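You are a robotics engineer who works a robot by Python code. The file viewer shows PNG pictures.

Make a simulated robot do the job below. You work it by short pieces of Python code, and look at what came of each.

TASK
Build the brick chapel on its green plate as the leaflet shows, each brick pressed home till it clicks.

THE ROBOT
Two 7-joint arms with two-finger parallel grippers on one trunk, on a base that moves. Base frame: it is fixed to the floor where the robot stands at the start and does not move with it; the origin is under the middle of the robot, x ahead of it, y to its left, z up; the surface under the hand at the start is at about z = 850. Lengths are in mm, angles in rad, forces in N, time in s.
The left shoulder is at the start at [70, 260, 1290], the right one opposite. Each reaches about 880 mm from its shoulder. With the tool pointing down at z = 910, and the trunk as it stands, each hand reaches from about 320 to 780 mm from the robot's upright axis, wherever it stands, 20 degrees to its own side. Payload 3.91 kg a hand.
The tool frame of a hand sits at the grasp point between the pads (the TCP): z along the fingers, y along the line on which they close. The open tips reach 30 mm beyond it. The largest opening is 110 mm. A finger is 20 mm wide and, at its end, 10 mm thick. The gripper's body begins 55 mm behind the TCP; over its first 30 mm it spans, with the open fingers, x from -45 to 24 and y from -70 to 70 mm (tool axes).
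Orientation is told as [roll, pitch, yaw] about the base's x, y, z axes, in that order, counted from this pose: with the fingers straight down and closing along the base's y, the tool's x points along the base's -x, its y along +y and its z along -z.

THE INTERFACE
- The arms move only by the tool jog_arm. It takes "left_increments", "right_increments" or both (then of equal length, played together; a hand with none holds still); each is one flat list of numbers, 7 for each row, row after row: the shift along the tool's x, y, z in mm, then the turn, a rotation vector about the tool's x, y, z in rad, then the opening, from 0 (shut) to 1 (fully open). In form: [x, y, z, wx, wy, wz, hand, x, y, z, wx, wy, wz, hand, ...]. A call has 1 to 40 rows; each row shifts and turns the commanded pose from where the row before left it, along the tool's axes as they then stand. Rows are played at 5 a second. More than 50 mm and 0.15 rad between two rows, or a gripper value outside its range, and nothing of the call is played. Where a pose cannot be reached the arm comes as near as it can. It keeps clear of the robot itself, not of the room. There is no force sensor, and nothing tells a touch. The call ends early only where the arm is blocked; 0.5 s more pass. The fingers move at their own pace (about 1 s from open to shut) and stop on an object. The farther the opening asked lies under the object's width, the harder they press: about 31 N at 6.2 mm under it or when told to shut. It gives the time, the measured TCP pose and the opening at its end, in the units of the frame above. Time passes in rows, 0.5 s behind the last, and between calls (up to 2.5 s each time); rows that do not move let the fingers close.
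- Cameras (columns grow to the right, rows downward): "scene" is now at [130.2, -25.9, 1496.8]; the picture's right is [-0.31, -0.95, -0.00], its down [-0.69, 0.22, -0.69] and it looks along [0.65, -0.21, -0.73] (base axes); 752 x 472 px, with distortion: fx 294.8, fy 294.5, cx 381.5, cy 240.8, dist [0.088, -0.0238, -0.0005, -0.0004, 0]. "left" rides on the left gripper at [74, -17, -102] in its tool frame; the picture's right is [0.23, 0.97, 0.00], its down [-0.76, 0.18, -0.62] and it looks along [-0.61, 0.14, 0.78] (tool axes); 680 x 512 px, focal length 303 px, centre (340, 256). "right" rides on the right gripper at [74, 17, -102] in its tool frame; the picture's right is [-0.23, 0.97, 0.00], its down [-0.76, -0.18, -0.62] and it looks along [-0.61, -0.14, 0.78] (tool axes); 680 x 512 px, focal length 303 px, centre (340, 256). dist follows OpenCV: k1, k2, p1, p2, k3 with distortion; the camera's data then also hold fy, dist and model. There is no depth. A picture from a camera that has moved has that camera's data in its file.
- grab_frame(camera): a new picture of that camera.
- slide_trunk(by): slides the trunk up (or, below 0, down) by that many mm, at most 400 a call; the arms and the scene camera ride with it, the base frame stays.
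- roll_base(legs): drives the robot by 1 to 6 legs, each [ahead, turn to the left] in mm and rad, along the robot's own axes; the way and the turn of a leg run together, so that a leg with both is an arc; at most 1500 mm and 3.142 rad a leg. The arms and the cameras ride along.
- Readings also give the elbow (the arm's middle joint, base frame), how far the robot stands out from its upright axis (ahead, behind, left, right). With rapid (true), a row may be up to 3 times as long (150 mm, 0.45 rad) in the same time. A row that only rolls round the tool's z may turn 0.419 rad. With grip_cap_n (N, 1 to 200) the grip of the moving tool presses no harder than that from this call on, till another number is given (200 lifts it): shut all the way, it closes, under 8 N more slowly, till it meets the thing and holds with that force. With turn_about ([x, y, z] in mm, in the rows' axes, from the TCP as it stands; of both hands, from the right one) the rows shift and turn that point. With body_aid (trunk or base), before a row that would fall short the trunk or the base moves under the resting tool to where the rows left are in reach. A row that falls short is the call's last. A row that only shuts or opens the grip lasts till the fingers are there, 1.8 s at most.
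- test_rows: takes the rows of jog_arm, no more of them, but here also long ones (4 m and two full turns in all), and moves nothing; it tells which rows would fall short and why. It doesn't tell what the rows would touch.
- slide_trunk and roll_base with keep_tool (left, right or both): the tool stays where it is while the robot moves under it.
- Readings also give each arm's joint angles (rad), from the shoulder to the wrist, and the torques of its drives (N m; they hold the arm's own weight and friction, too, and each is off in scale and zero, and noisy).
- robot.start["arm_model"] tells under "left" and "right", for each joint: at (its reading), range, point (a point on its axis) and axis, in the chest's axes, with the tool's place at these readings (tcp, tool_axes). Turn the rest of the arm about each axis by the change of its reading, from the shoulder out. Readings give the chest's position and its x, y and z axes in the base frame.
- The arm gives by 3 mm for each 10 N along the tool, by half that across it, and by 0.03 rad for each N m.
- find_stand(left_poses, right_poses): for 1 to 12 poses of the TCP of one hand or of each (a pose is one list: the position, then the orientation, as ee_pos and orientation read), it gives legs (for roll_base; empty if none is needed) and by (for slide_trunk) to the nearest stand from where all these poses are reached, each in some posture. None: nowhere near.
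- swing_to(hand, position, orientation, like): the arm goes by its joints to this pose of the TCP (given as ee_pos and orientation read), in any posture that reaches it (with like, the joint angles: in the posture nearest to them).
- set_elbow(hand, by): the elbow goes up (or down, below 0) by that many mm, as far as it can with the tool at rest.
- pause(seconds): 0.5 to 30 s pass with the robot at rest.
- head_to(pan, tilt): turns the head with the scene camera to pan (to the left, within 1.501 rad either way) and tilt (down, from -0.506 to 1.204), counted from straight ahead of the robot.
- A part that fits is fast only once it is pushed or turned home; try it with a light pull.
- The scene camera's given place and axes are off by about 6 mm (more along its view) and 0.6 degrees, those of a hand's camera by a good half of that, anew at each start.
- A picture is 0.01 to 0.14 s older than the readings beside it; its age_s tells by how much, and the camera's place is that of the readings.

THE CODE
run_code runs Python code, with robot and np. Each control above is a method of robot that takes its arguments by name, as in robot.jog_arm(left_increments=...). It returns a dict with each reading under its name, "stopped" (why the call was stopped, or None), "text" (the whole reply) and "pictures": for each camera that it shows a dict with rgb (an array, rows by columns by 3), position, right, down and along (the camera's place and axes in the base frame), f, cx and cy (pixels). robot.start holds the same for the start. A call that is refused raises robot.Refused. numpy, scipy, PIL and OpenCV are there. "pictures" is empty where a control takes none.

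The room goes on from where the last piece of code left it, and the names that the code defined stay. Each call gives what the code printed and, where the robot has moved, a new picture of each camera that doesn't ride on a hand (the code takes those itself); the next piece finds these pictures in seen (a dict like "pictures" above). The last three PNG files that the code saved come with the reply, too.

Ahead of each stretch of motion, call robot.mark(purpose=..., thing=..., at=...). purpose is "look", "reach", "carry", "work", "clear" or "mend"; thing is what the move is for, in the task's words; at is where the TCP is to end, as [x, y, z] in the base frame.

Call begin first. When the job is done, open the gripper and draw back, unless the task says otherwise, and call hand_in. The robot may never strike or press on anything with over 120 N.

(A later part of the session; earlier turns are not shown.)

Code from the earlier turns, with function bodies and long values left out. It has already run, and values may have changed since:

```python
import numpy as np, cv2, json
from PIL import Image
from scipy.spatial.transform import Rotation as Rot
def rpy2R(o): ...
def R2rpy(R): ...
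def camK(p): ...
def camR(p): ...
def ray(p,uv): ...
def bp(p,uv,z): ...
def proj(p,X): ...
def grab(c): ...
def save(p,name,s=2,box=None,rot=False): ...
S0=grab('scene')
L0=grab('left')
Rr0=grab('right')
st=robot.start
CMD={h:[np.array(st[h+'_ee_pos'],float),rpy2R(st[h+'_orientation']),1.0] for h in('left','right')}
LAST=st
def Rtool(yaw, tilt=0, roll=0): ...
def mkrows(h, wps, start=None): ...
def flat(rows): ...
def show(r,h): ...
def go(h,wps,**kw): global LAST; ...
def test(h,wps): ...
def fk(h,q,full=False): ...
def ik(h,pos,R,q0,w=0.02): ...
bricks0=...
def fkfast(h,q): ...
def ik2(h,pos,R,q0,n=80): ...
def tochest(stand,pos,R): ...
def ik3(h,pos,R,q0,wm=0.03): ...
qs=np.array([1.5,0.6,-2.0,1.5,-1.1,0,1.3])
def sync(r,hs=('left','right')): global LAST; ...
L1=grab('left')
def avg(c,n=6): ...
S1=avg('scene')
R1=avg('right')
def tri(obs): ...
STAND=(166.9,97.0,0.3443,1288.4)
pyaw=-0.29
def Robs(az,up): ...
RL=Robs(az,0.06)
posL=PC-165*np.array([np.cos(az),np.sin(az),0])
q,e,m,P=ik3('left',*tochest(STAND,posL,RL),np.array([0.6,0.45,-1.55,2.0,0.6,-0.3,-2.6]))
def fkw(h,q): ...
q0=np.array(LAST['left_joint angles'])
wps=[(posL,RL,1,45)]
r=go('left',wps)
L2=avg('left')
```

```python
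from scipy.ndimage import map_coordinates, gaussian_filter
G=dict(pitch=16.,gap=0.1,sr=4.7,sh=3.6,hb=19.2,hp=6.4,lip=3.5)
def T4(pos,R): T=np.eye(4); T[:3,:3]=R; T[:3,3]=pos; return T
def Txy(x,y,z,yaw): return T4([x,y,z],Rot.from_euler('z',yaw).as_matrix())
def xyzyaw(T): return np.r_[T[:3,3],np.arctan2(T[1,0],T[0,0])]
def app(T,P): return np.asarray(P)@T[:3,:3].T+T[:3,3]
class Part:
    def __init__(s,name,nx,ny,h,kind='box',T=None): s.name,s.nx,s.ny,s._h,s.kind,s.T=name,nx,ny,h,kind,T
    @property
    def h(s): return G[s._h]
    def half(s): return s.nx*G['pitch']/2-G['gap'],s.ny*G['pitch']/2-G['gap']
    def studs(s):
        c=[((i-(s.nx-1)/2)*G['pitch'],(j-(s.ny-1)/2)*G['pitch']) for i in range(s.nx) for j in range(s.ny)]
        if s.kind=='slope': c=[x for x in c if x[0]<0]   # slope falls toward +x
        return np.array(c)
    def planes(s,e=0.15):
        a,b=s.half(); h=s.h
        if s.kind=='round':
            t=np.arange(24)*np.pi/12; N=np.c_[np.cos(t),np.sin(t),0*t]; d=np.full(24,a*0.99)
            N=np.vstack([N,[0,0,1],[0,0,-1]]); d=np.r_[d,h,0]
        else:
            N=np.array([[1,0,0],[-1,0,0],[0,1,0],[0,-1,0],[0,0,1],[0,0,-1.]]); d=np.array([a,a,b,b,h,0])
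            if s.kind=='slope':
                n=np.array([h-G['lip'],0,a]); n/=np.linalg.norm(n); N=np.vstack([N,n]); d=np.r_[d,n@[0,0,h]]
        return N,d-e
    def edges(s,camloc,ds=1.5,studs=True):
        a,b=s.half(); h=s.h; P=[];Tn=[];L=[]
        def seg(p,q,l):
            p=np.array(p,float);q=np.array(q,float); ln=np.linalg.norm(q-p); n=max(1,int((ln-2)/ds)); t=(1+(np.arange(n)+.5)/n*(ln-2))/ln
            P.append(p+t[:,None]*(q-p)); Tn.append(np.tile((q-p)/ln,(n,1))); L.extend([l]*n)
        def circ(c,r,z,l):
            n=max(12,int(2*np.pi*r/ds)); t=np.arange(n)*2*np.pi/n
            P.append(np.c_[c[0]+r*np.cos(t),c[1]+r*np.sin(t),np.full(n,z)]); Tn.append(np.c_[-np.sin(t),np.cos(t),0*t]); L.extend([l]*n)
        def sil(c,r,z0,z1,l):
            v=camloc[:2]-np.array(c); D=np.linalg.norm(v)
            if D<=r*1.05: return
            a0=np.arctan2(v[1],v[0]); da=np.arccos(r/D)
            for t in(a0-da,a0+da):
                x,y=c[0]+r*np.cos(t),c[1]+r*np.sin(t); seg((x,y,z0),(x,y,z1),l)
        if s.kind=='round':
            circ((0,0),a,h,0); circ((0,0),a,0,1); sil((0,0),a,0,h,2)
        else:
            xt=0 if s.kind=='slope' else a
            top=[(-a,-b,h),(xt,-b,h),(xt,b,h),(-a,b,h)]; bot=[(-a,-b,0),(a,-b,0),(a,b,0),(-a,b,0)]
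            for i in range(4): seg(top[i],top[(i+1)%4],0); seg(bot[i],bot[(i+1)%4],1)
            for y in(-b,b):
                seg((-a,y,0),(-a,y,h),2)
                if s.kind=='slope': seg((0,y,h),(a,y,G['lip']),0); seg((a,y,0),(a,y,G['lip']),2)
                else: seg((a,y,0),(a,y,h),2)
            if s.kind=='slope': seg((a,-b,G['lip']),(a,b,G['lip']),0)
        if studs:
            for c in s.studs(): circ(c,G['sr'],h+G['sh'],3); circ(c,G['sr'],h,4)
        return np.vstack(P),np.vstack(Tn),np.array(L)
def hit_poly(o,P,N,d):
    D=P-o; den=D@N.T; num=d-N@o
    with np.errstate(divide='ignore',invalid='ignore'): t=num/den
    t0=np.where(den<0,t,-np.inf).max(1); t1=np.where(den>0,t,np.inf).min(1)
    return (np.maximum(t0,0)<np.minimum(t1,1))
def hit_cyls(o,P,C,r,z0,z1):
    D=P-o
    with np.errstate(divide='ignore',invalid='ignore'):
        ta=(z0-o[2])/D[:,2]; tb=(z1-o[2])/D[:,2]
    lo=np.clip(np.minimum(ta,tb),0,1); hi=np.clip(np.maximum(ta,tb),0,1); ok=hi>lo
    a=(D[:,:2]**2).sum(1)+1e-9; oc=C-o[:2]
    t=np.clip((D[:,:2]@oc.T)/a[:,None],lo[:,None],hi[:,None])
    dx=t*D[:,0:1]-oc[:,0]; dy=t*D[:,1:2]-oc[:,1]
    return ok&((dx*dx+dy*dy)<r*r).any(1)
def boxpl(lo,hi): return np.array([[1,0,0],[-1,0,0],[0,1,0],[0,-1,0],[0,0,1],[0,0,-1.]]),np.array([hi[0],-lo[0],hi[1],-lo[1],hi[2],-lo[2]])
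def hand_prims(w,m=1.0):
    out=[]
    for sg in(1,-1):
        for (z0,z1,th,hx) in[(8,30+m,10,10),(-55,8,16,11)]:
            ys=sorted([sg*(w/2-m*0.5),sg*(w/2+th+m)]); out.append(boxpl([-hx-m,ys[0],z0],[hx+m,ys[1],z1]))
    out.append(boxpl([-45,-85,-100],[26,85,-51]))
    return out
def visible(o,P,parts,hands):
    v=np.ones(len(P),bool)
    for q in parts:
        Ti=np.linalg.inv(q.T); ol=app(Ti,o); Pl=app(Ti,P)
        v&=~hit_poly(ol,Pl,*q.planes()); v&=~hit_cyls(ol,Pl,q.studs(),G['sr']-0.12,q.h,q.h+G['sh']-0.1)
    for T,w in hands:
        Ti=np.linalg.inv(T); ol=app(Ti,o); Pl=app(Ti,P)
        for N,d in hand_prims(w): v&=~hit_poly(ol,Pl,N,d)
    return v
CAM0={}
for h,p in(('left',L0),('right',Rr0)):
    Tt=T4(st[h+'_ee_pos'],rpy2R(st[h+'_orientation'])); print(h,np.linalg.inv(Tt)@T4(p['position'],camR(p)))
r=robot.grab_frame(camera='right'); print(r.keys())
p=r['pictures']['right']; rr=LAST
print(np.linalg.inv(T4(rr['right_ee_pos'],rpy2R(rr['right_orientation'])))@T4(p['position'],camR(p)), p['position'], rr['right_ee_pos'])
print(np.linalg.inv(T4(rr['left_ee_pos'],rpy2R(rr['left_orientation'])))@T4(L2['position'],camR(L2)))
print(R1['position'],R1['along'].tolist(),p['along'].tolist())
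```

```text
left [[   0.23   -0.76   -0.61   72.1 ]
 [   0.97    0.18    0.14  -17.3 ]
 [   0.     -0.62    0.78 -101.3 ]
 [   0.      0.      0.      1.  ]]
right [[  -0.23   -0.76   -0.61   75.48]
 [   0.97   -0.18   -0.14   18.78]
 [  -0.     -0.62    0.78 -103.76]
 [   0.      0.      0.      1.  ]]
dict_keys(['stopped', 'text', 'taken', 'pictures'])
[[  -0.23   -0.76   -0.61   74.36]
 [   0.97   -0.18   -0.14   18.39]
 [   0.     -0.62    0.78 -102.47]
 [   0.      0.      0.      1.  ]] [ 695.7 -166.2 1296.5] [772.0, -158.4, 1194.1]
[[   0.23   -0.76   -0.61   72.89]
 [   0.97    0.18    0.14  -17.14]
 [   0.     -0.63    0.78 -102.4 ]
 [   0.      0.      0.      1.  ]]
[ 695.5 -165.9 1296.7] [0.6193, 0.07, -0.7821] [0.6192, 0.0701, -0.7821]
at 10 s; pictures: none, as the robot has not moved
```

```python
def orth(M): U_,S_,Vt=np.linalg.svd(M); return U_@Vt
XN={'right':T4([74,17.2,-102],orth(np.array([[-0.2266,0.974,0],[-0.7611,-0.1771,-0.624],[-0.6078,-0.1414,0.7814]]).T)),
    'left':T4([74,-17.2,-102],orth(np.array([[0.2266,0.974,0],[-0.7611,0.1771,-0.624],[-0.6078,0.1414,0.7814]]).T))}
DX={'right':np.zeros(6),'left':np.zeros(6),'scene':np.zeros(6)}   # true mount error, in tool axes (camera axes for scene)
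def d2T(d): return T4(d[:3],Rot.from_rotvec(d[3:]).as_matrix())
class View:
    def __init__(s,p,cam,w=110.,other=None):
        s.p=p; s.cam=cam; s.w=w; s.other=other; s.Tg=T4(p['position'],camR(p)); s.K=camK(p); s.dist=np.asarray(p.get('dist',np.zeros(5)),float)
        s.f=gaussian_filter(p.get('rgbf',p['rgb']).astype(np.float32),(0.6,0.6,0)); s.fix=np.eye(4)
        s.tool=s.Tg@np.linalg.inv(XN[cam]) if cam!='scene' else None
    def T(s,dx=None):
        dx=DX[s.cam] if dx is None else dx
        if s.cam=='scene': return s.Tg@d2T(dx)
        X=XN[s.cam].copy(); X[:3,3]+=dx[:3]; X[:3,:3]=Rot.from_rotvec(dx[3:]).as_matrix()@X[:3,:3]
        return s.tool@X
    def proj(s,P,T=None):
        T=s.T() if T is None else T
        c=(np.asarray(P).reshape(-1,3)-T[:3,3])@T[:3,:3]; n=c[:,:2]/c[:,2:]
        if s.cam=='scene':
            r2=(n**2).sum(1,keepdims=True); k1,k2,p1,p2,_=s.dist; x,y=n[:,:1],n[:,1:]
            n=n*(1+k1*r2+k2*r2**2)+np.c_[2*p1*x*y+p2*(r2+2*x*x),p1*(r2+2*y*y)+2*p2*x*y]
        return n*[s.K[0,0],s.K[1,1]]+s.K[:2,2]-0.5
    def bp(s,uv,z):
        T=s.T(); q=dict(s.p); q.update(position=T[:3,3],right=T[:3,0],down=T[:3,1],along=T[:3,2]); return bp(q,np.asarray(uv,float),z)
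    def hands(s): return ([(s.tool,s.w)] if s.tool is not None else [])+([s.other] if s.other is not None else [])
    def samp(s,uv):
        sh=uv.shape[:-1]; c=uv.reshape(-1,2)[:,::-1].T
        return np.stack([map_coordinates(s.f[...,k],c,order=1,mode='nearest') for k in range(3)],-1).reshape(*sh,3)
def model_pts(v,parts,occ=(),labels=(0,1,2,3),ds=1.5):
    o=v.T()[:3,3]; P=[];Tn=[];L=[];I=[]
    for i,q in enumerate(parts):
        p,t,l=q.edges(app(np.linalg.inv(q.T),o),ds,studs=(3 in labels or 4 in labels)); k=np.isin(l,labels)
        P.append(app(q.T,p[k])); Tn.append(t[k]@q.T[:3,:3].T); L.append(l[k]); I.append(np.full(k.sum(),i))
    P,Tn,L,I=np.vstack(P),np.vstack(Tn),np.concatenate(L),np.concatenate(I)
    uv=v.proj(P); H,W=v.f.shape[:2]; T=v.T()
    k=(uv[:,0]>3)&(uv[:,0]<W-4)&(uv[:,1]>3)&(uv[:,1]<H-4)&((P-T[:3,3])@T[:3,2]>10)
    P,Tn,L,I=P[k],Tn[k],L[k],I[k]
    k=visible(o,P,list(parts)+[x for x in occ if x not in parts],v.hands())
    return P[k],Tn[k],L[k],I[k]
def normals(v,P,Tn):
    uv=v.proj(P); t=v.proj(P+0.2*Tn)-uv; t/=np.linalg.norm(t,axis=1,keepdims=True)+1e-9
    return uv,np.c_[-t[:,1],t[:,0]]
def search(v,uv,n,rad):
    s=np.arange(-rad,rad+1e-6,0.25); X=uv[:,None]+s[None,:,None]*n[:,None]; t=np.c_[n[:,1],-n[:,0]][:,None]
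    d=sum(v.samp(X+0.6*n[:,None]+a*t)-v.samp(X-0.6*n[:,None]+a*t) for a in(-0.7,0,0.7))/3
    g=np.linalg.norm(d,axis=-1); gw=g*np.exp(-0.5*(s/(rad*1.0))**2)
    pk=np.zeros_like(g,bool); pk[:,1:-1]=(g[:,1:-1]>=g[:,:-2])&(g[:,1:-1]>g[:,2:])
    j=np.argmax(gw*pk,1); ii=np.arange(len(j)); ok=pk[ii,j]; j=np.clip(j,1,len(s)-2)
    # centroid of the peak
    wv=np.clip(g-0.6*g[ii,j][:,None],0,None)*(np.abs(s[None]-s[j][:,None])<=1.0)
    off=(wv*s).sum(1)/(wv.sum(1)+1e-9)
    return off,np.where(ok,np.clip(g[ii,j]/25,0,1),0)*(g[ii,j]>3)
def delta(d,c):
    R=Rot.from_rotvec(d[3:]).as_matrix(); return T4(c-R@c+d[:3],R)
def coarse(v,parts,occ=(),R=10,step=1.0,yr=0.2,ys=0.04,labels=(0,1,2,3),c=None):
    P,Tn,L,I=model_pts(v,parts,occ,labels,2.0); uv,n=normals(v,P,Tn); c=parts[0].T[:3,3].copy() if c is None else c
    g=np.arange(-R,R+1e-6,step); D=np.array([(a,b,0) for a in g for b in g]); best=(-1,)
    for y in np.arange(-yr,yr+1e-6,ys):
        Td=delta(np.array([0,0,0,0,0,y]),c); Q=app(Td,P); _,n=normals(v,Q,Tn@Td[:3,:3].T)
        X=v.proj((Q[None]+D[:,None]).reshape(-1,3)).reshape(len(D),-1,2)
        gr=np.linalg.norm(v.samp(X+0.8*n)-v.samp(X-0.8*n),axis=-1); sc=np.sqrt(np.minimum(gr,80)).mean(1); j=sc.argmax()
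        if sc[j]>best[0]: best=(sc[j],np.r_[D[j],0,0,y])
    for q in parts: q.T=delta(best[1],c)@q.T
    return best
def fit(vs,parts,occ=(),dofs=(0,1,5),rads=(3,2,1.5,1.5),labels=(0,1,2,3),B=None,c=None,ws=0.5,verbose=True):
    vs=vs if isinstance(vs,(list,tuple)) else [vs]; c=parts[0].T[:3,3].copy() if c is None else c; B=np.eye(3) if B is None else B; dofs=list(dofs)
    T0=parts[0].T.copy()
    for rad in rads:
        Js=[];es=[];Ws=[]
        for v in vs:
            P,Tn,L,I=model_pts(v,parts,occ,labels)
            if len(P)==0: continue
            uv,n=normals(v,P,Tn); off,w=search(v,uv,n,rad); w=w*np.where(L>=3,ws,1)
            J=np.zeros((len(P),len(dofs)))
            for a,k in enumerate(dofs):
                dP=np.tile(B[:,k],(len(P),1)) if k<3 else np.cross(B[:,k-3],P-c)/30
                J[:,a]=((v.proj(P+0.05*dP)-uv)*n).sum(1)/0.05
            Js.append(J);es.append(off);Ws.append(w)
        J,e,w=np.vstack(Js),np.concatenate(es),np.concatenate(Ws); x=np.zeros(len(dofs))
        for it in range(8):
            ww=w/(1+((e-J@x)/(0.3*rad))**2); H=J.T@(J*ww[:,None])+0.05*np.eye(len(dofs)); x=np.linalg.solve(H,J.T@(ww*e))
        d=np.zeros(6); d[dofs]=x; d=np.r_[B@d[:3],B@d[3:]/30]; Td=delta(d,c)
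        for q in parts: q.T=Td@q.T
    rms=np.sqrt((ww*(e-J@x)**2).sum()/ww.sum())
    if verbose: print('fit',parts[0].name,'xyz',parts[0].T[:3,3],'yaw %.4f'%xyzyaw(parts[0].T)[3],'n',len(e),'w %.0f'%ww.sum(),'rms %.2f'%rms,'sd',np.sqrt(np.diag(np.linalg.inv(H)))*rms*2)
    return rms
def overlay(v,parts,name,occ=(),s=6,box=None,labels=(0,1,2,3),rot=False,marg=12,ret=False,cols=None):
    P,Tn,L,I=model_pts(v,parts,occ,labels,1.2); uv=v.proj(P); H,W=v.f.shape[:2]
    if box is None: box=(max(0,int(uv[:,0].min())-marg),max(0,int(uv[:,1].min())-marg),min(W,int(uv[:,0].max())+marg),min(H,int(uv[:,1].max())+marg))
    s=min(s,1400/(box[2]-box[0]),1100/(box[3]-box[1]))
    im=Image.fromarray(v.p['rgb']).crop(box); im=np.array(im.resize((int(im.width*s),int(im.height*s)),Image.BICUBIC))
    for (a,b),i in zip((uv+0.5-box[:2])*s-0.5,I): cv2.circle(im,(int(round(a*16)),int(round(b*16))),16,(255,0,255) if cols is None else cols[i],-1,cv2.LINE_AA,4)
    if rot: im=im[::-1,::-1]
    if ret: return im
    Image.fromarray(im).save(name)
vR0=View(Rr0,'right'); vR1=View(R1,'right'); vL2=View(L2,'left'); vS1=View(S1,'scene'); vS0=View(S0,'scene'); vL1=View(L1,'left')
# plate local x = along the wall, pointing to the LEFT (+V); local y = toward the robot (-U)
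plate=Part('plate',12,6,'hp',T=Txy(753,130,846,pyaw+np.pi/2))
for v,nm in((vR1,'a.png'),(vL2,'b.png')):
    plate.T=Txy(753,130,846,pyaw+np.pi/2)
    print(coarse(v,[plate],R=8,step=1,yr=0.02,ys=0.01,labels=(0,)))
    fit(v,[plate],labels=(0,1,2)); fit(v,[plate],dofs=(0,1,2,5)); fit(v,[plate],dofs=(0,1,2,3,4,5)); print(plate.T[:3,2].round(4).tolist())
    overlay(v,[plate],nm,s=8)
```

```text
(np.float32(7.5078254), array([0., 1., 0., 0., 0., 0.]))
fit plate xyz [752.41 130.76 846.  ] yaw 1.2763 n 444 w 335 rms 0.25 sd [0.04 0.06 0.02]
fit plate xyz [752.22 129.36 848.61] yaw 1.2771 n 1812 w 697 rms 0.32 sd [0.04 0.16 0.24 0.02]
fit plate xyz [752.25 129.7  848.03] yaw 1.2766 n 1813 w 694 rms 0.33 sd [0.05 0.25 0.37 0.06 0.08 0.02]
[-0.0038, -0.0029, 1.0]
(np.float32(8.55661), array([ 0.  , -6.  ,  0.  ,  0.  ,  0.  ,  0.02]))
fit plate xyz [752.65 124.46 846.  ] yaw 1.2930 n 147 w 108 rms 0.27 sd [0.15 0.12 0.07]
fit plate xyz [749.43 125.65 848.2 ] yaw 1.2828 n 1032 w 305 rms 0.41 sd [0.32 0.23 0.27 0.06]
fit plate xyz [749.07 125.8  846.88] yaw 1.2825 n 1000 w 334 rms 0.37 sd [0.29 0.19 0.27 0.09 0.11 0.1 ]
[-0.0373, 0.0132, 0.9992]
at 10 s; pictures: a.png, b.png
```

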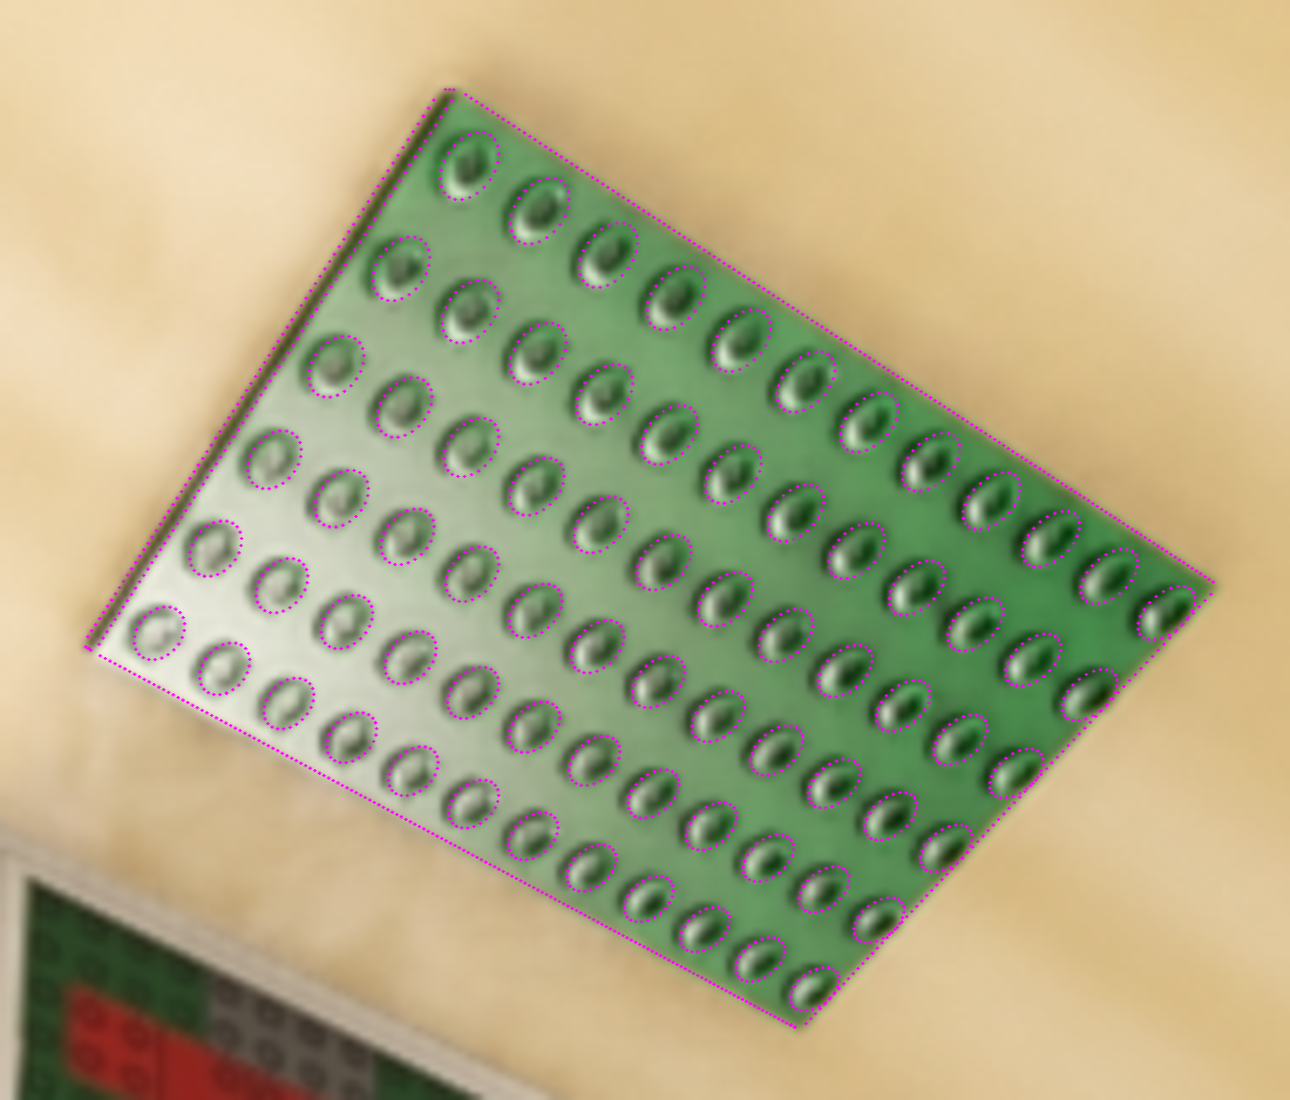

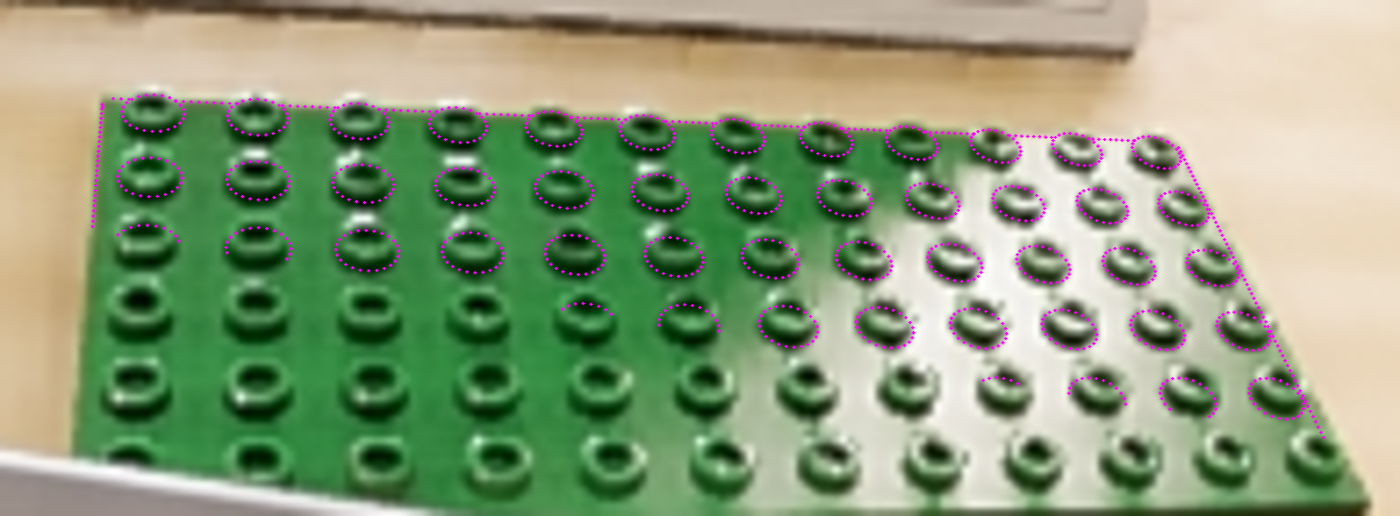

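```python
def hand_prims(w,m=1.0,body=True):
    out=[]
    for sg in(1,-1):
        for (z0,z1,th,hx) in[(8,30+m,10,10),(-55,8,14,10)]:
            ys=sorted([sg*(w/2-m*0.5),sg*(w/2+th+m)]); out.append(boxpl([-hx-m,ys[0],z0],[hx+m,ys[1],z1]))
    if body: out.append(boxpl([-45,-80,-100],[26,80,-53]))
    return out
def visible(o,P,parts,hands):
    v=np.ones(len(P),bool)
    for q in parts:
        Ti=np.linalg.inv(q.T); ol=app(Ti,o); Pl=app(Ti,P)
        v&=~hit_poly(ol,Pl,*q.planes()); v&=~hit_cyls(ol,Pl,q.studs(),G['sr']-0.12,q.h,q.h+G['sh']-0.1)
    for T,w in hands:
        Ti=np.linalg.inv(T); ol=app(Ti,o); Pl=app(Ti,P)
        for N,d in hand_prims(w,body=np.linalg.norm(ol)>150): v&=~hit_poly(ol,Pl,N,d)
    return v
def ownmask(v,uv):
    if v.cam=='left': return uv[:,1]<280+(uv[:,0]-88)*(349-280)/(570-88)-3
    if v.cam=='right': return uv[:,1]<357+(uv[:,0]-130)*(292-357)/(585-130)-3
    return np.ones(len(uv),bool)
def model_pts(v,parts,occ=(),labels=(0,1,2,3),ds=1.5):
    o=v.T()[:3,3]; P=[];Tn=[];L=[];I=[]
    for i,q in enumerate(parts):
        p,t,l=q.edges(app(np.linalg.inv(q.T),o),ds,studs=(3 in labels or 4 in labels)); k=np.isin(l,labels)
        P.append(app(q.T,p[k])); Tn.append(t[k]@q.T[:3,:3].T); L.append(l[k]); I.append(np.full(k.sum(),i))
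    P,Tn,L,I=np.vstack(P),np.vstack(Tn),np.concatenate(L),np.concatenate(I)
    uv=v.proj(P); H,W=v.f.shape[:2]; T=v.T()
    k=(uv[:,0]>3)&(uv[:,0]<W-4)&(uv[:,1]>3)&(uv[:,1]<H-4)&((P-T[:3,3])@T[:3,2]>10)&ownmask(v,uv)
    P,Tn,L,I=P[k],Tn[k],L[k],I[k]
    k=visible(o,P,list(parts)+[x for x in occ if x not in parts],v.hands())
    return P[k],Tn[k],L[k],I[k]
G['sh']=4.5
spec={'brownL':(2,'hb'),'orangeL':(4,'hb'),'white22a':(2,'hb'),'slopeL':(2,'hb','slope'),'gray':(4,'hp'),'yellowL':(2,'hb','round'),'white26':(6,'hb'),'white22b':(2,'hb'),'redpA':(2,'hp'),'redpB':(2,'hp'),'white22c':(2,'hb'),'blue':(2,'hb'),'white22d':(2,'hb'),'orangeR':(4,'hb'),'white24far':(4,'hb'),'white24near':(4,'hb'),'yellowR':(2,'hb','round'),'slopeR':(2,'hb','slope'),'brownR':(2,'hb'),'redpC':(2,'hp')}
ZT=852.
BR={}
for k,s_ in spec.items():
    q=Part(k,s_[0],2,s_[1],s_[2] if len(s_)>2 else 'box'); BR[k]=q
    c=bp(S0,[np.array(bricks0[k])/2],ZT+q.h)[0]+[7,0,0]
    v=vR1 if k in('brownL','orangeL','gray','yellowL','white22b','redpA') else vR0
    best=(-1,)
    per=2*np.pi if q.kind=='slope' else (np.pi if q.nx>2 else np.pi/2)
    for y0 in np.arange(0,per-0.01,np.pi/8):
        q.T=Txy(c[0],c[1],ZT,y0); b=coarse(v,[q],R=12,step=1.5,yr=0.2,ys=0.1,labels=(0,1,2,3))
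        if b[0]>best[0]: best=(b[0],q.T.copy())
    q.T=best[1]; fit(v,[q])
overlay(vR0,list(BR.values()),'a.png',s=3); overlay(vR1,list(BR.values()),'b.png',s=4); overlay(vS1,list(BR.values()),'c.png',s=6)
```

```text
fit brownL xyz [ 816.45 -123.54  852.  ] yaw 1.1609 n 223 w 112 rms 0.30 sd [0.11 0.11 0.28]
fit orangeL xyz [ 744.01 -144.93  852.  ] yaw 2.4647 n 340 w 157 rms 0.35 sd [0.1  0.09 0.12]
fit white22a xyz [ 673.67 -108.77  852.  ] yaw 1.1681 n 216 w 92 rms 0.36 sd [0.16 0.19 0.31]
fit slopeL xyz [ 612.24 -110.36  852.  ] yaw 1.7393 n 200 w 110 rms 0.35 sd [0.16 0.12 0.26]
fit gray xyz [ 731.26 -203.94  852.  ] yaw 2.9855 n 338 w 175 rms 0.29 sd [0.07 0.06 0.1 ]
fit yellowL xyz [ 781.65 -265.85  852.  ] yaw 1.3781 n 189 w 82 rms 0.35 sd [0.14 0.13 0.78]
fit white26 xyz [ 630.06 -216.27  852.  ] yaw 1.6765 n 392 w 114 rms 0.42 sd [0.15 0.23 0.16]
fit white22b xyz [ 715.26 -295.64  852.  ] yaw 0.7527 n 187 w 90 rms 0.27 sd [0.07 0.09 0.16]
fit redpA xyz [ 742.31 -374.89  852.  ] yaw -0.1340 n 196 w 93 rms 0.35 sd [0.1  0.12 0.27]
fit redpB xyz [ 684.73 -353.    852.  ] yaw 0.2514 n 180 w 78 rms 0.37 sd [0.24 0.18 0.45]
fit white22c xyz [ 627.1  -334.45  852.  ] yaw 1.0328 n 223 w 90 rms 0.36 sd [0.18 0.16 0.42]
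fit blue xyz [ 535.41 -288.3   852.  ] yaw 0.3170 n 223 w 109 rms 0.26 sd [0.09 0.09 0.18]
fit white22d xyz [ 671.09 -446.19  852.  ] yaw 0.4560 n 223 w 97 rms 0.37 sd [0.22 0.17 0.46]
fit orangeR xyz [ 564.03 -392.69  852.  ] yaw 2.8912 n 365 w 166 rms 0.34 sd [0.12 0.1  0.13]
fit white24far xyz [ 676.69 -532.52  852.  ] yaw 1.7344 n 365 w 146 rms 0.37 sd [0.15 0.18 0.22]
fit white24near xyz [ 578.06 -492.    852.  ] yaw -0.1793 n 365 w 164 rms 0.32 sd [0.13 0.09 0.13]
fit yellowR xyz [ 719.4 -599.8  852. ] yaw -0.2032 n 186 w 94 rms 0.32 sd [0.22 0.17 1.09]
fit slopeR xyz [ 506.28 -459.71  852.  ] yaw 0.7866 n 200 w 84 rms 0.41 sd [0.18 0.17 0.32]
fit brownR xyz [ 516.19 -523.38  852.  ] yaw 1.2194 n 223 w 106 rms 0.32 sd [0.12 0.12 0.26]
fit redpC xyz [ 542.36 -584.37  852.  ] yaw 1.1069 n 196 w 77 rms 0.42 sd [0.22 0.2  0.49]
at 10 s; pictures: a.png, b.png, c.png
```

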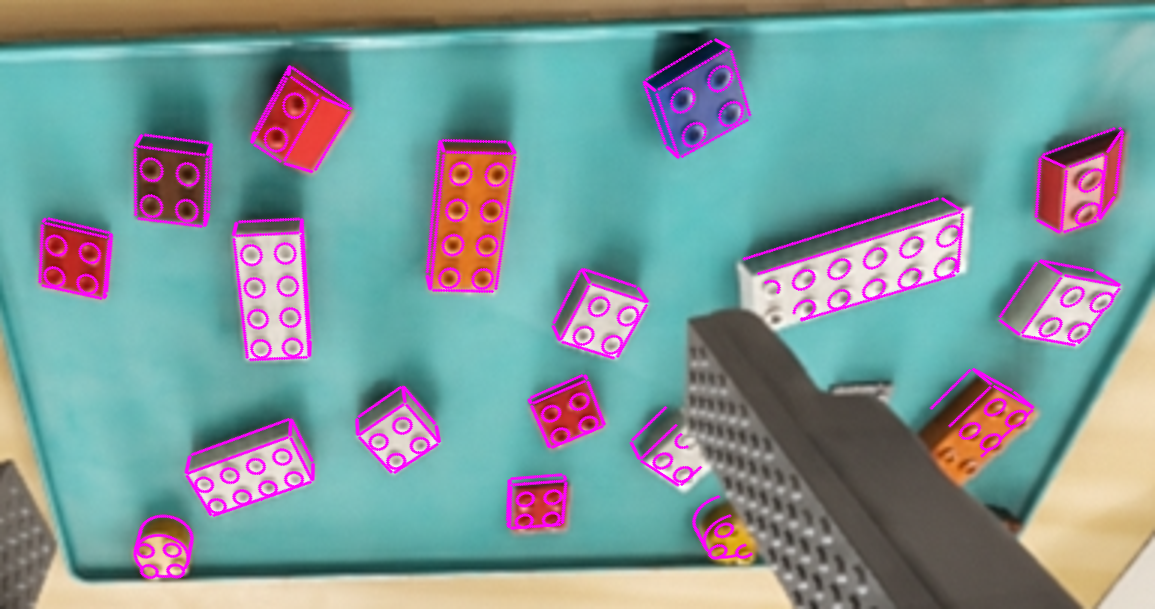

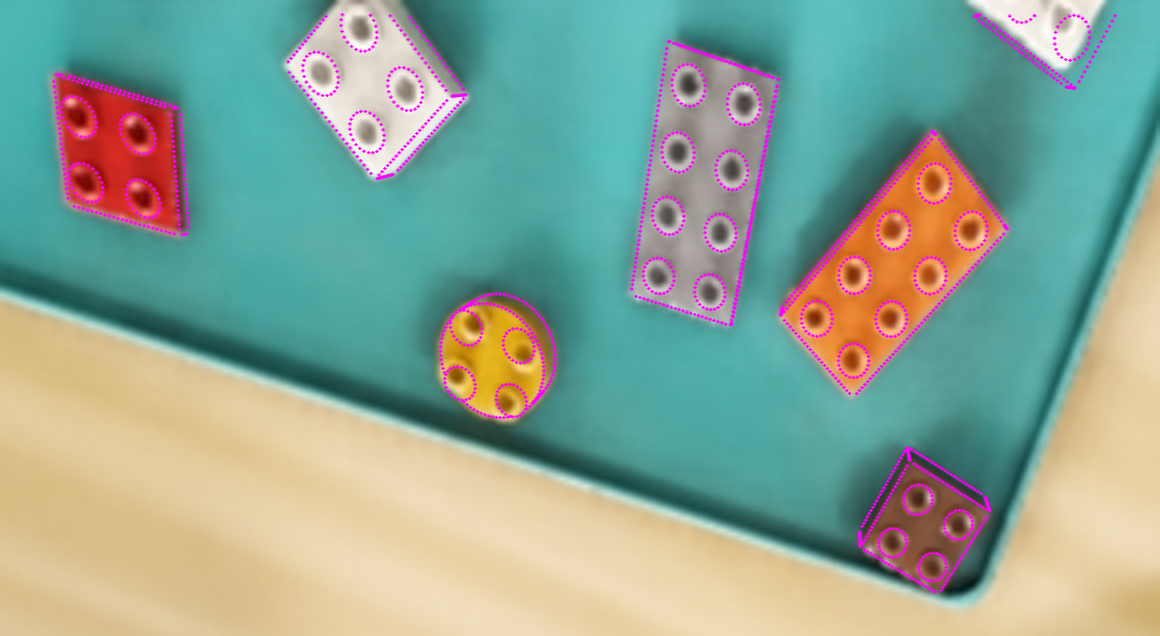

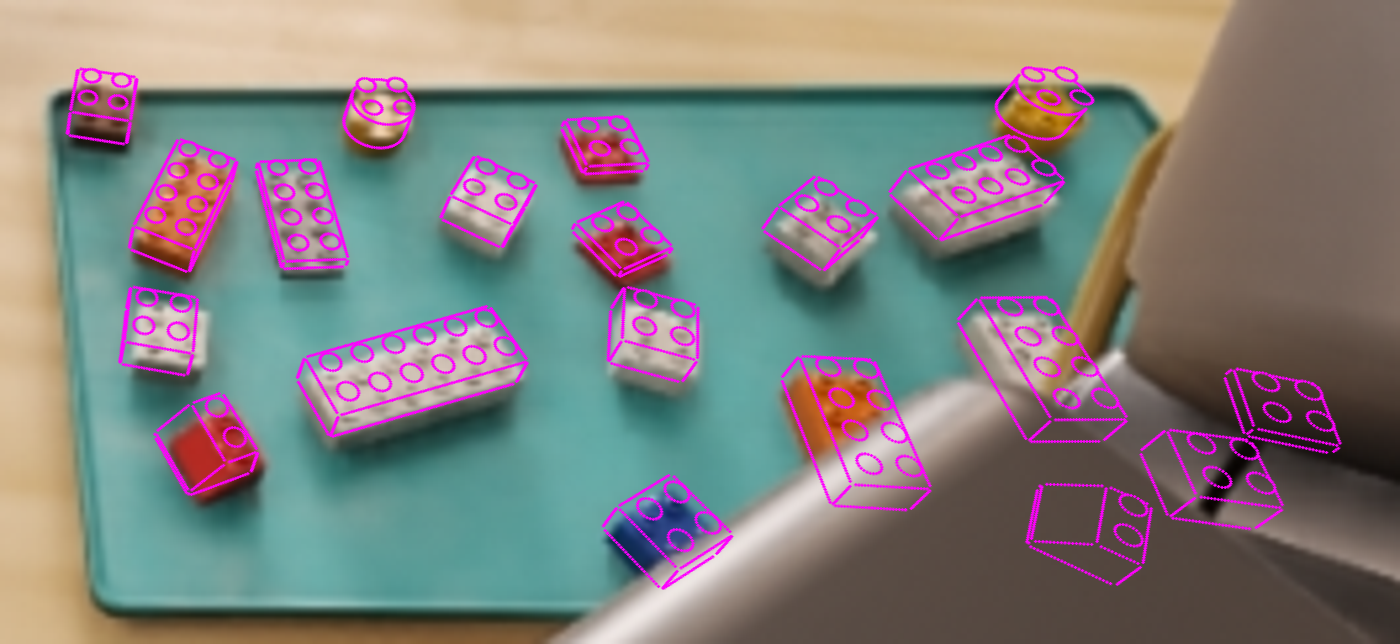

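```python
g=BR['gray']; gy=xyzyaw(g.T)[3]-np.pi
hov=np.r_[g.T[:2,3],1000.]
qn,e,m,P=ik3('right',*tochest(STAND,hov,Rtool(gy)),qs); print(qn,e,m)
q0=np.array(LAST['right_joint angles'])
for s in np.linspace(0,1,9):
    p,R,P=fkw('right',q0+(qn-q0)*s); print(round(s,2),p,'z',R[:,2],'elb',P[3],'wr',P[5])
CMD['right']=[vR1.tool[:3,3].copy(),vR1.tool[:3,:3].copy(),1.0]
r=test('right',[(hov,Rtool(gy),0.55,45),(hov-[0,0,115],None,None,45),(hov-[0,0,50],None,None,45),([725,137,920],Rtool(1.277),None,45)])
```

```text
[ 1.89  1.17 -2.11  1.93 -1.3   0.03  2.81] 0.08151937498433731 0.16586436813530803
0.0 [ 770.58 -157.43 1193.48] z [-0.  0. -1.] elb [ 572.04 -297.52 1513.74] wr [ 770.62 -157.49 1383.48]
0.12 [ 754.36 -276.91 1205.84] z [ 0.09  0.   -1.  ] elb [ 506.31 -370.54 1509.5 ] wr [ 737.87 -277.65 1395.12]
0.25 [ 717.69 -354.99 1173.97] z [ 0.11  0.06 -0.99] elb [ 454.02 -429.27 1470.61] wr [ 696.8  -365.96 1362.5 ]
0.38 [ 685.73 -380.01 1112.17] z [ 0.09  0.15 -0.98] elb [ 427.19 -467.59 1409.98] wr [ 668.41 -408.49 1299.22]
0.5 [ 670.73 -357.09 1045.95] z [ 0.04  0.25 -0.97] elb [ 430.79 -482.89 1345.34] wr [ 662.45 -403.68 1229.96]
0.62 [ 671.8  -305.25  996.43] z [-0.02  0.3  -0.95] elb [ 461.5  -476.51 1294.68] wr [ 675.49 -362.27 1177.63]
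0.75 [ 683.34 -249.33  972.42] z [-0.07  0.28 -0.96] elb [ 508.87 -453.25 1271.84] wr [ 696.89 -302.71 1154.26]
0.88 [ 702.86 -211.13  973.72] z [-0.07  0.18 -0.98] elb [ 558.2  -420.   1283.52] wr [ 716.93 -244.74 1160.19]
1.0 [ 731.29 -203.95  999.97] z [-0.  0. -1.] elb [ 594.12 -384.15 1328.33] wr [ 731.25 -203.99 1189.97]
right hand would fall short: row 8, 15, 16, 17, 18, 19, 20, 21 (row 8: joint 1, 7 at its end (1 is at the shoulder); short by 5.0 mm and 0.0 rad; another posture of the arm reaches the last pose; with body_aid the robot looks for a place from which the rows are in reach)
at 10 s; pictures: scene
```

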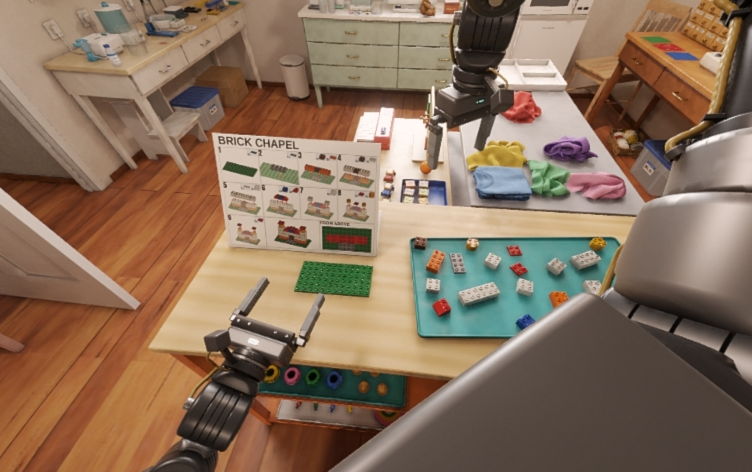

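```python
print(ik3('right',*tochest(STAND,hov-[0,0,115],Rtool(gy)),qs)[:3])
robot.mark(purpose='reach',thing='grey 2x4 plate',at=hov.tolist())
r=robot.swing_to(hand='right',position=hov.tolist(),orientation=R2rpy(Rtool(gy)).tolist(),like=qn.tolist())
CMD['right']=[hov.copy(),Rtool(gy),1.0]; LAST=r; show(r,'right'); print(r['right_joint angles'],r['right_elbow'],r['chest position'])
def look(cam='right',n=4):
    w=LAST[cam+'_grip_width']; v=View(avg(cam,n),cam,w)
    if cam=='right': print('tool(cam)-cmd',v.tool[:3,3]-CMD[cam][0],Rot.from_matrix(v.tool[:3,:3]@CMD[cam][1].T).as_rotvec().round(4).tolist())
    return v
vR2=look(); save(vR2.p,'right.png')
```

```text
(array([ 1.37,  1.14, -1.81,  1.76, -1.17, -0.16,  2.67]), np.float64(0.06438803553580238), np.float64(0.29315470790615006))
right t 14.6 pos [732.1, -203.4, 1000.1] ori [0.0, 0.001, -0.159] w 109.9 stopped None | meas-cmd [0.84 0.54 0.1 ] [0.0002, 0.001, -0.0029]
[1.847, 1.176, -2.039, 1.934, -1.337, 0.023, 2.81] [596.6, -385.7, 1321.1] [168.5, 97.1, 1288.5]
tool(cam)-cmd [-0.93 -0.35  0.7 ] [-0.0016, 0.0006, -0.0046]
at 15 s; pictures: scene, right.png
```

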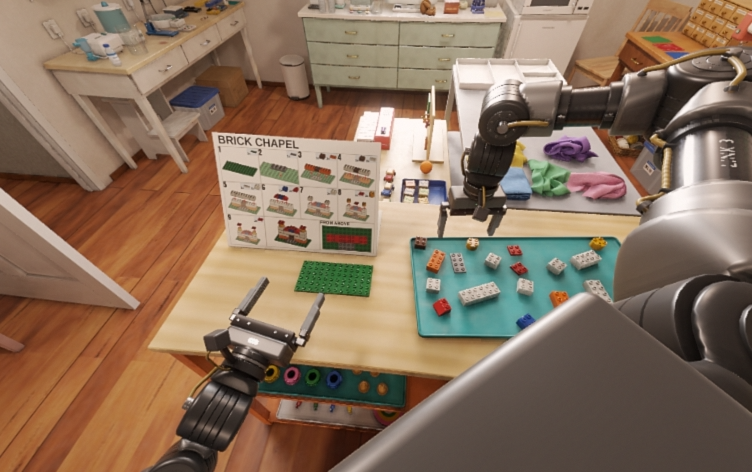

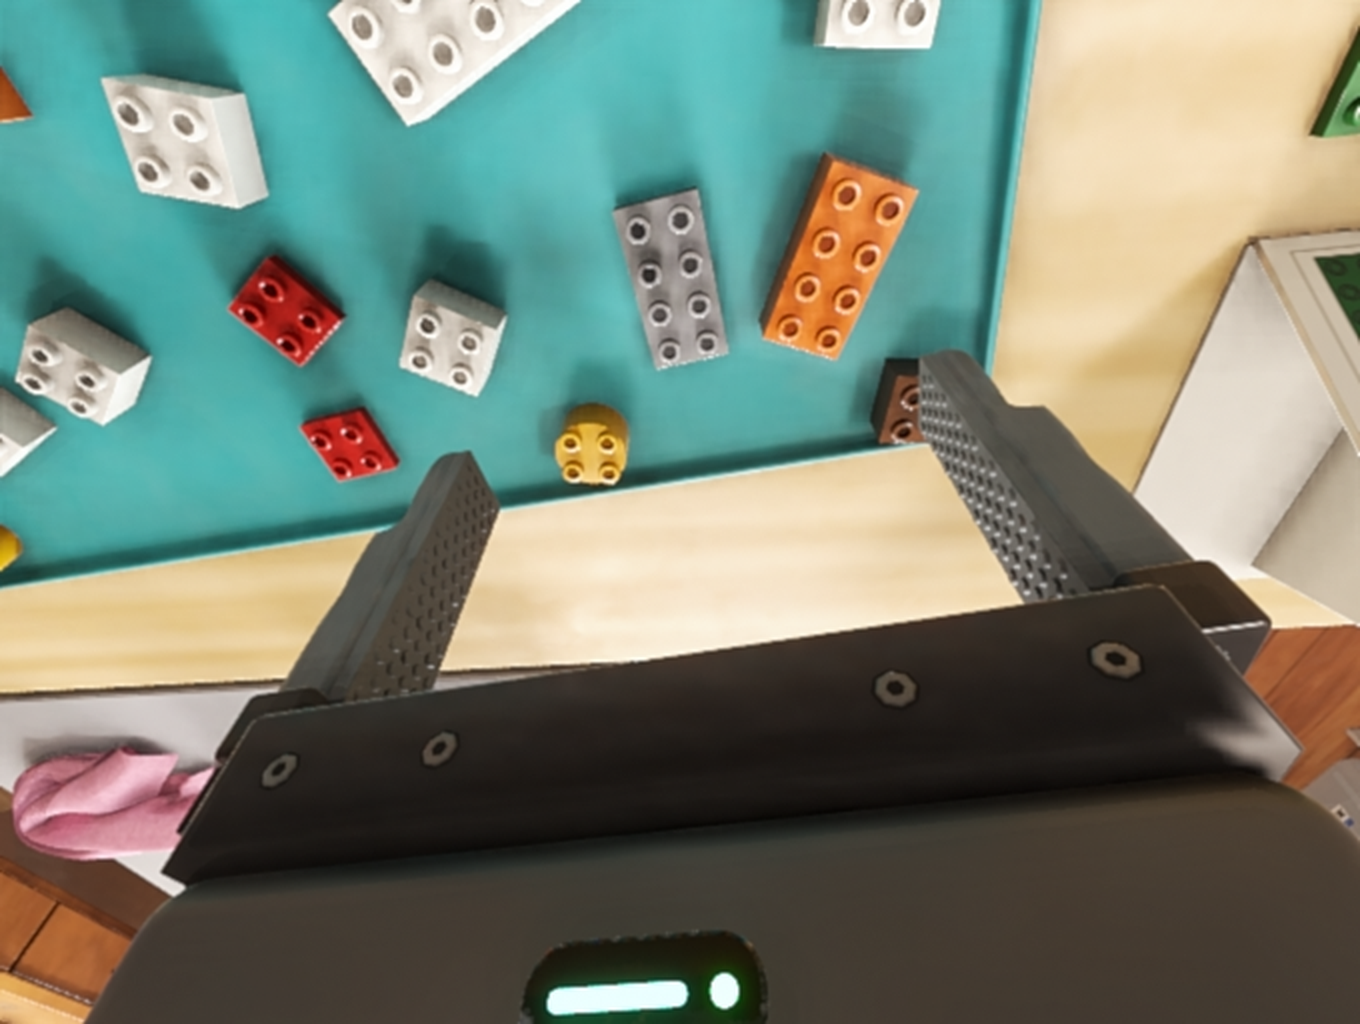

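```python
def go2(wl,wr,**kw):
    global LAST
    rl,el=mkrows('left',wl); rr,er=mkrows('right',wr)
    n=max(len(rl),len(rr))
    rl+=[[0]*6+[el[2]]]*(n-len(rl)); rr+=[[0]*6+[er[2]]]*(n-len(rr))
    r=robot.jog_arm(left_increments=flat(rl),right_increments=flat(rr),**kw); CMD['left']=el; CMD['right']=er; LAST=r; show(r,'left'); show(r,'right')
    if r['stopped']: print(r['text'])
    return r
pl=posL.copy(); pl[2]=945
tg=np.r_[hov[:2],922.]
robot.mark(purpose='reach',thing='grey 2x4 plate',at=tg.tolist())
r=go2([(pl,None,None,20)],[(tg,None,45/110,20)])
vR3=look(); vL3=look('left'); save(vR3.p,'right.png'); save(vL3.p,'left.png')
```

```text
left t 15.9 pos [608.8, 212.8, 944.4] ori [-3.091, 1.516, -0.474] w 110.1 stopped None | meas-cmd [ 0.99  1.81 -0.6 ] [0.005, 0.0032, -0.0045]
right t 15.9 pos [730.2, -202.6, 922.0] ori [-0.004, 0.003, -0.161] w 44.9 stopped None | meas-cmd [-1.06  1.34  0.  ] [-0.0035, 0.0036, -0.0049]
tool(cam)-cmd [-2.17  0.64 -1.46] [-0.0018, 0.0059, -0.0046]
at 16 s; pictures: scene, right.png, left.png
```

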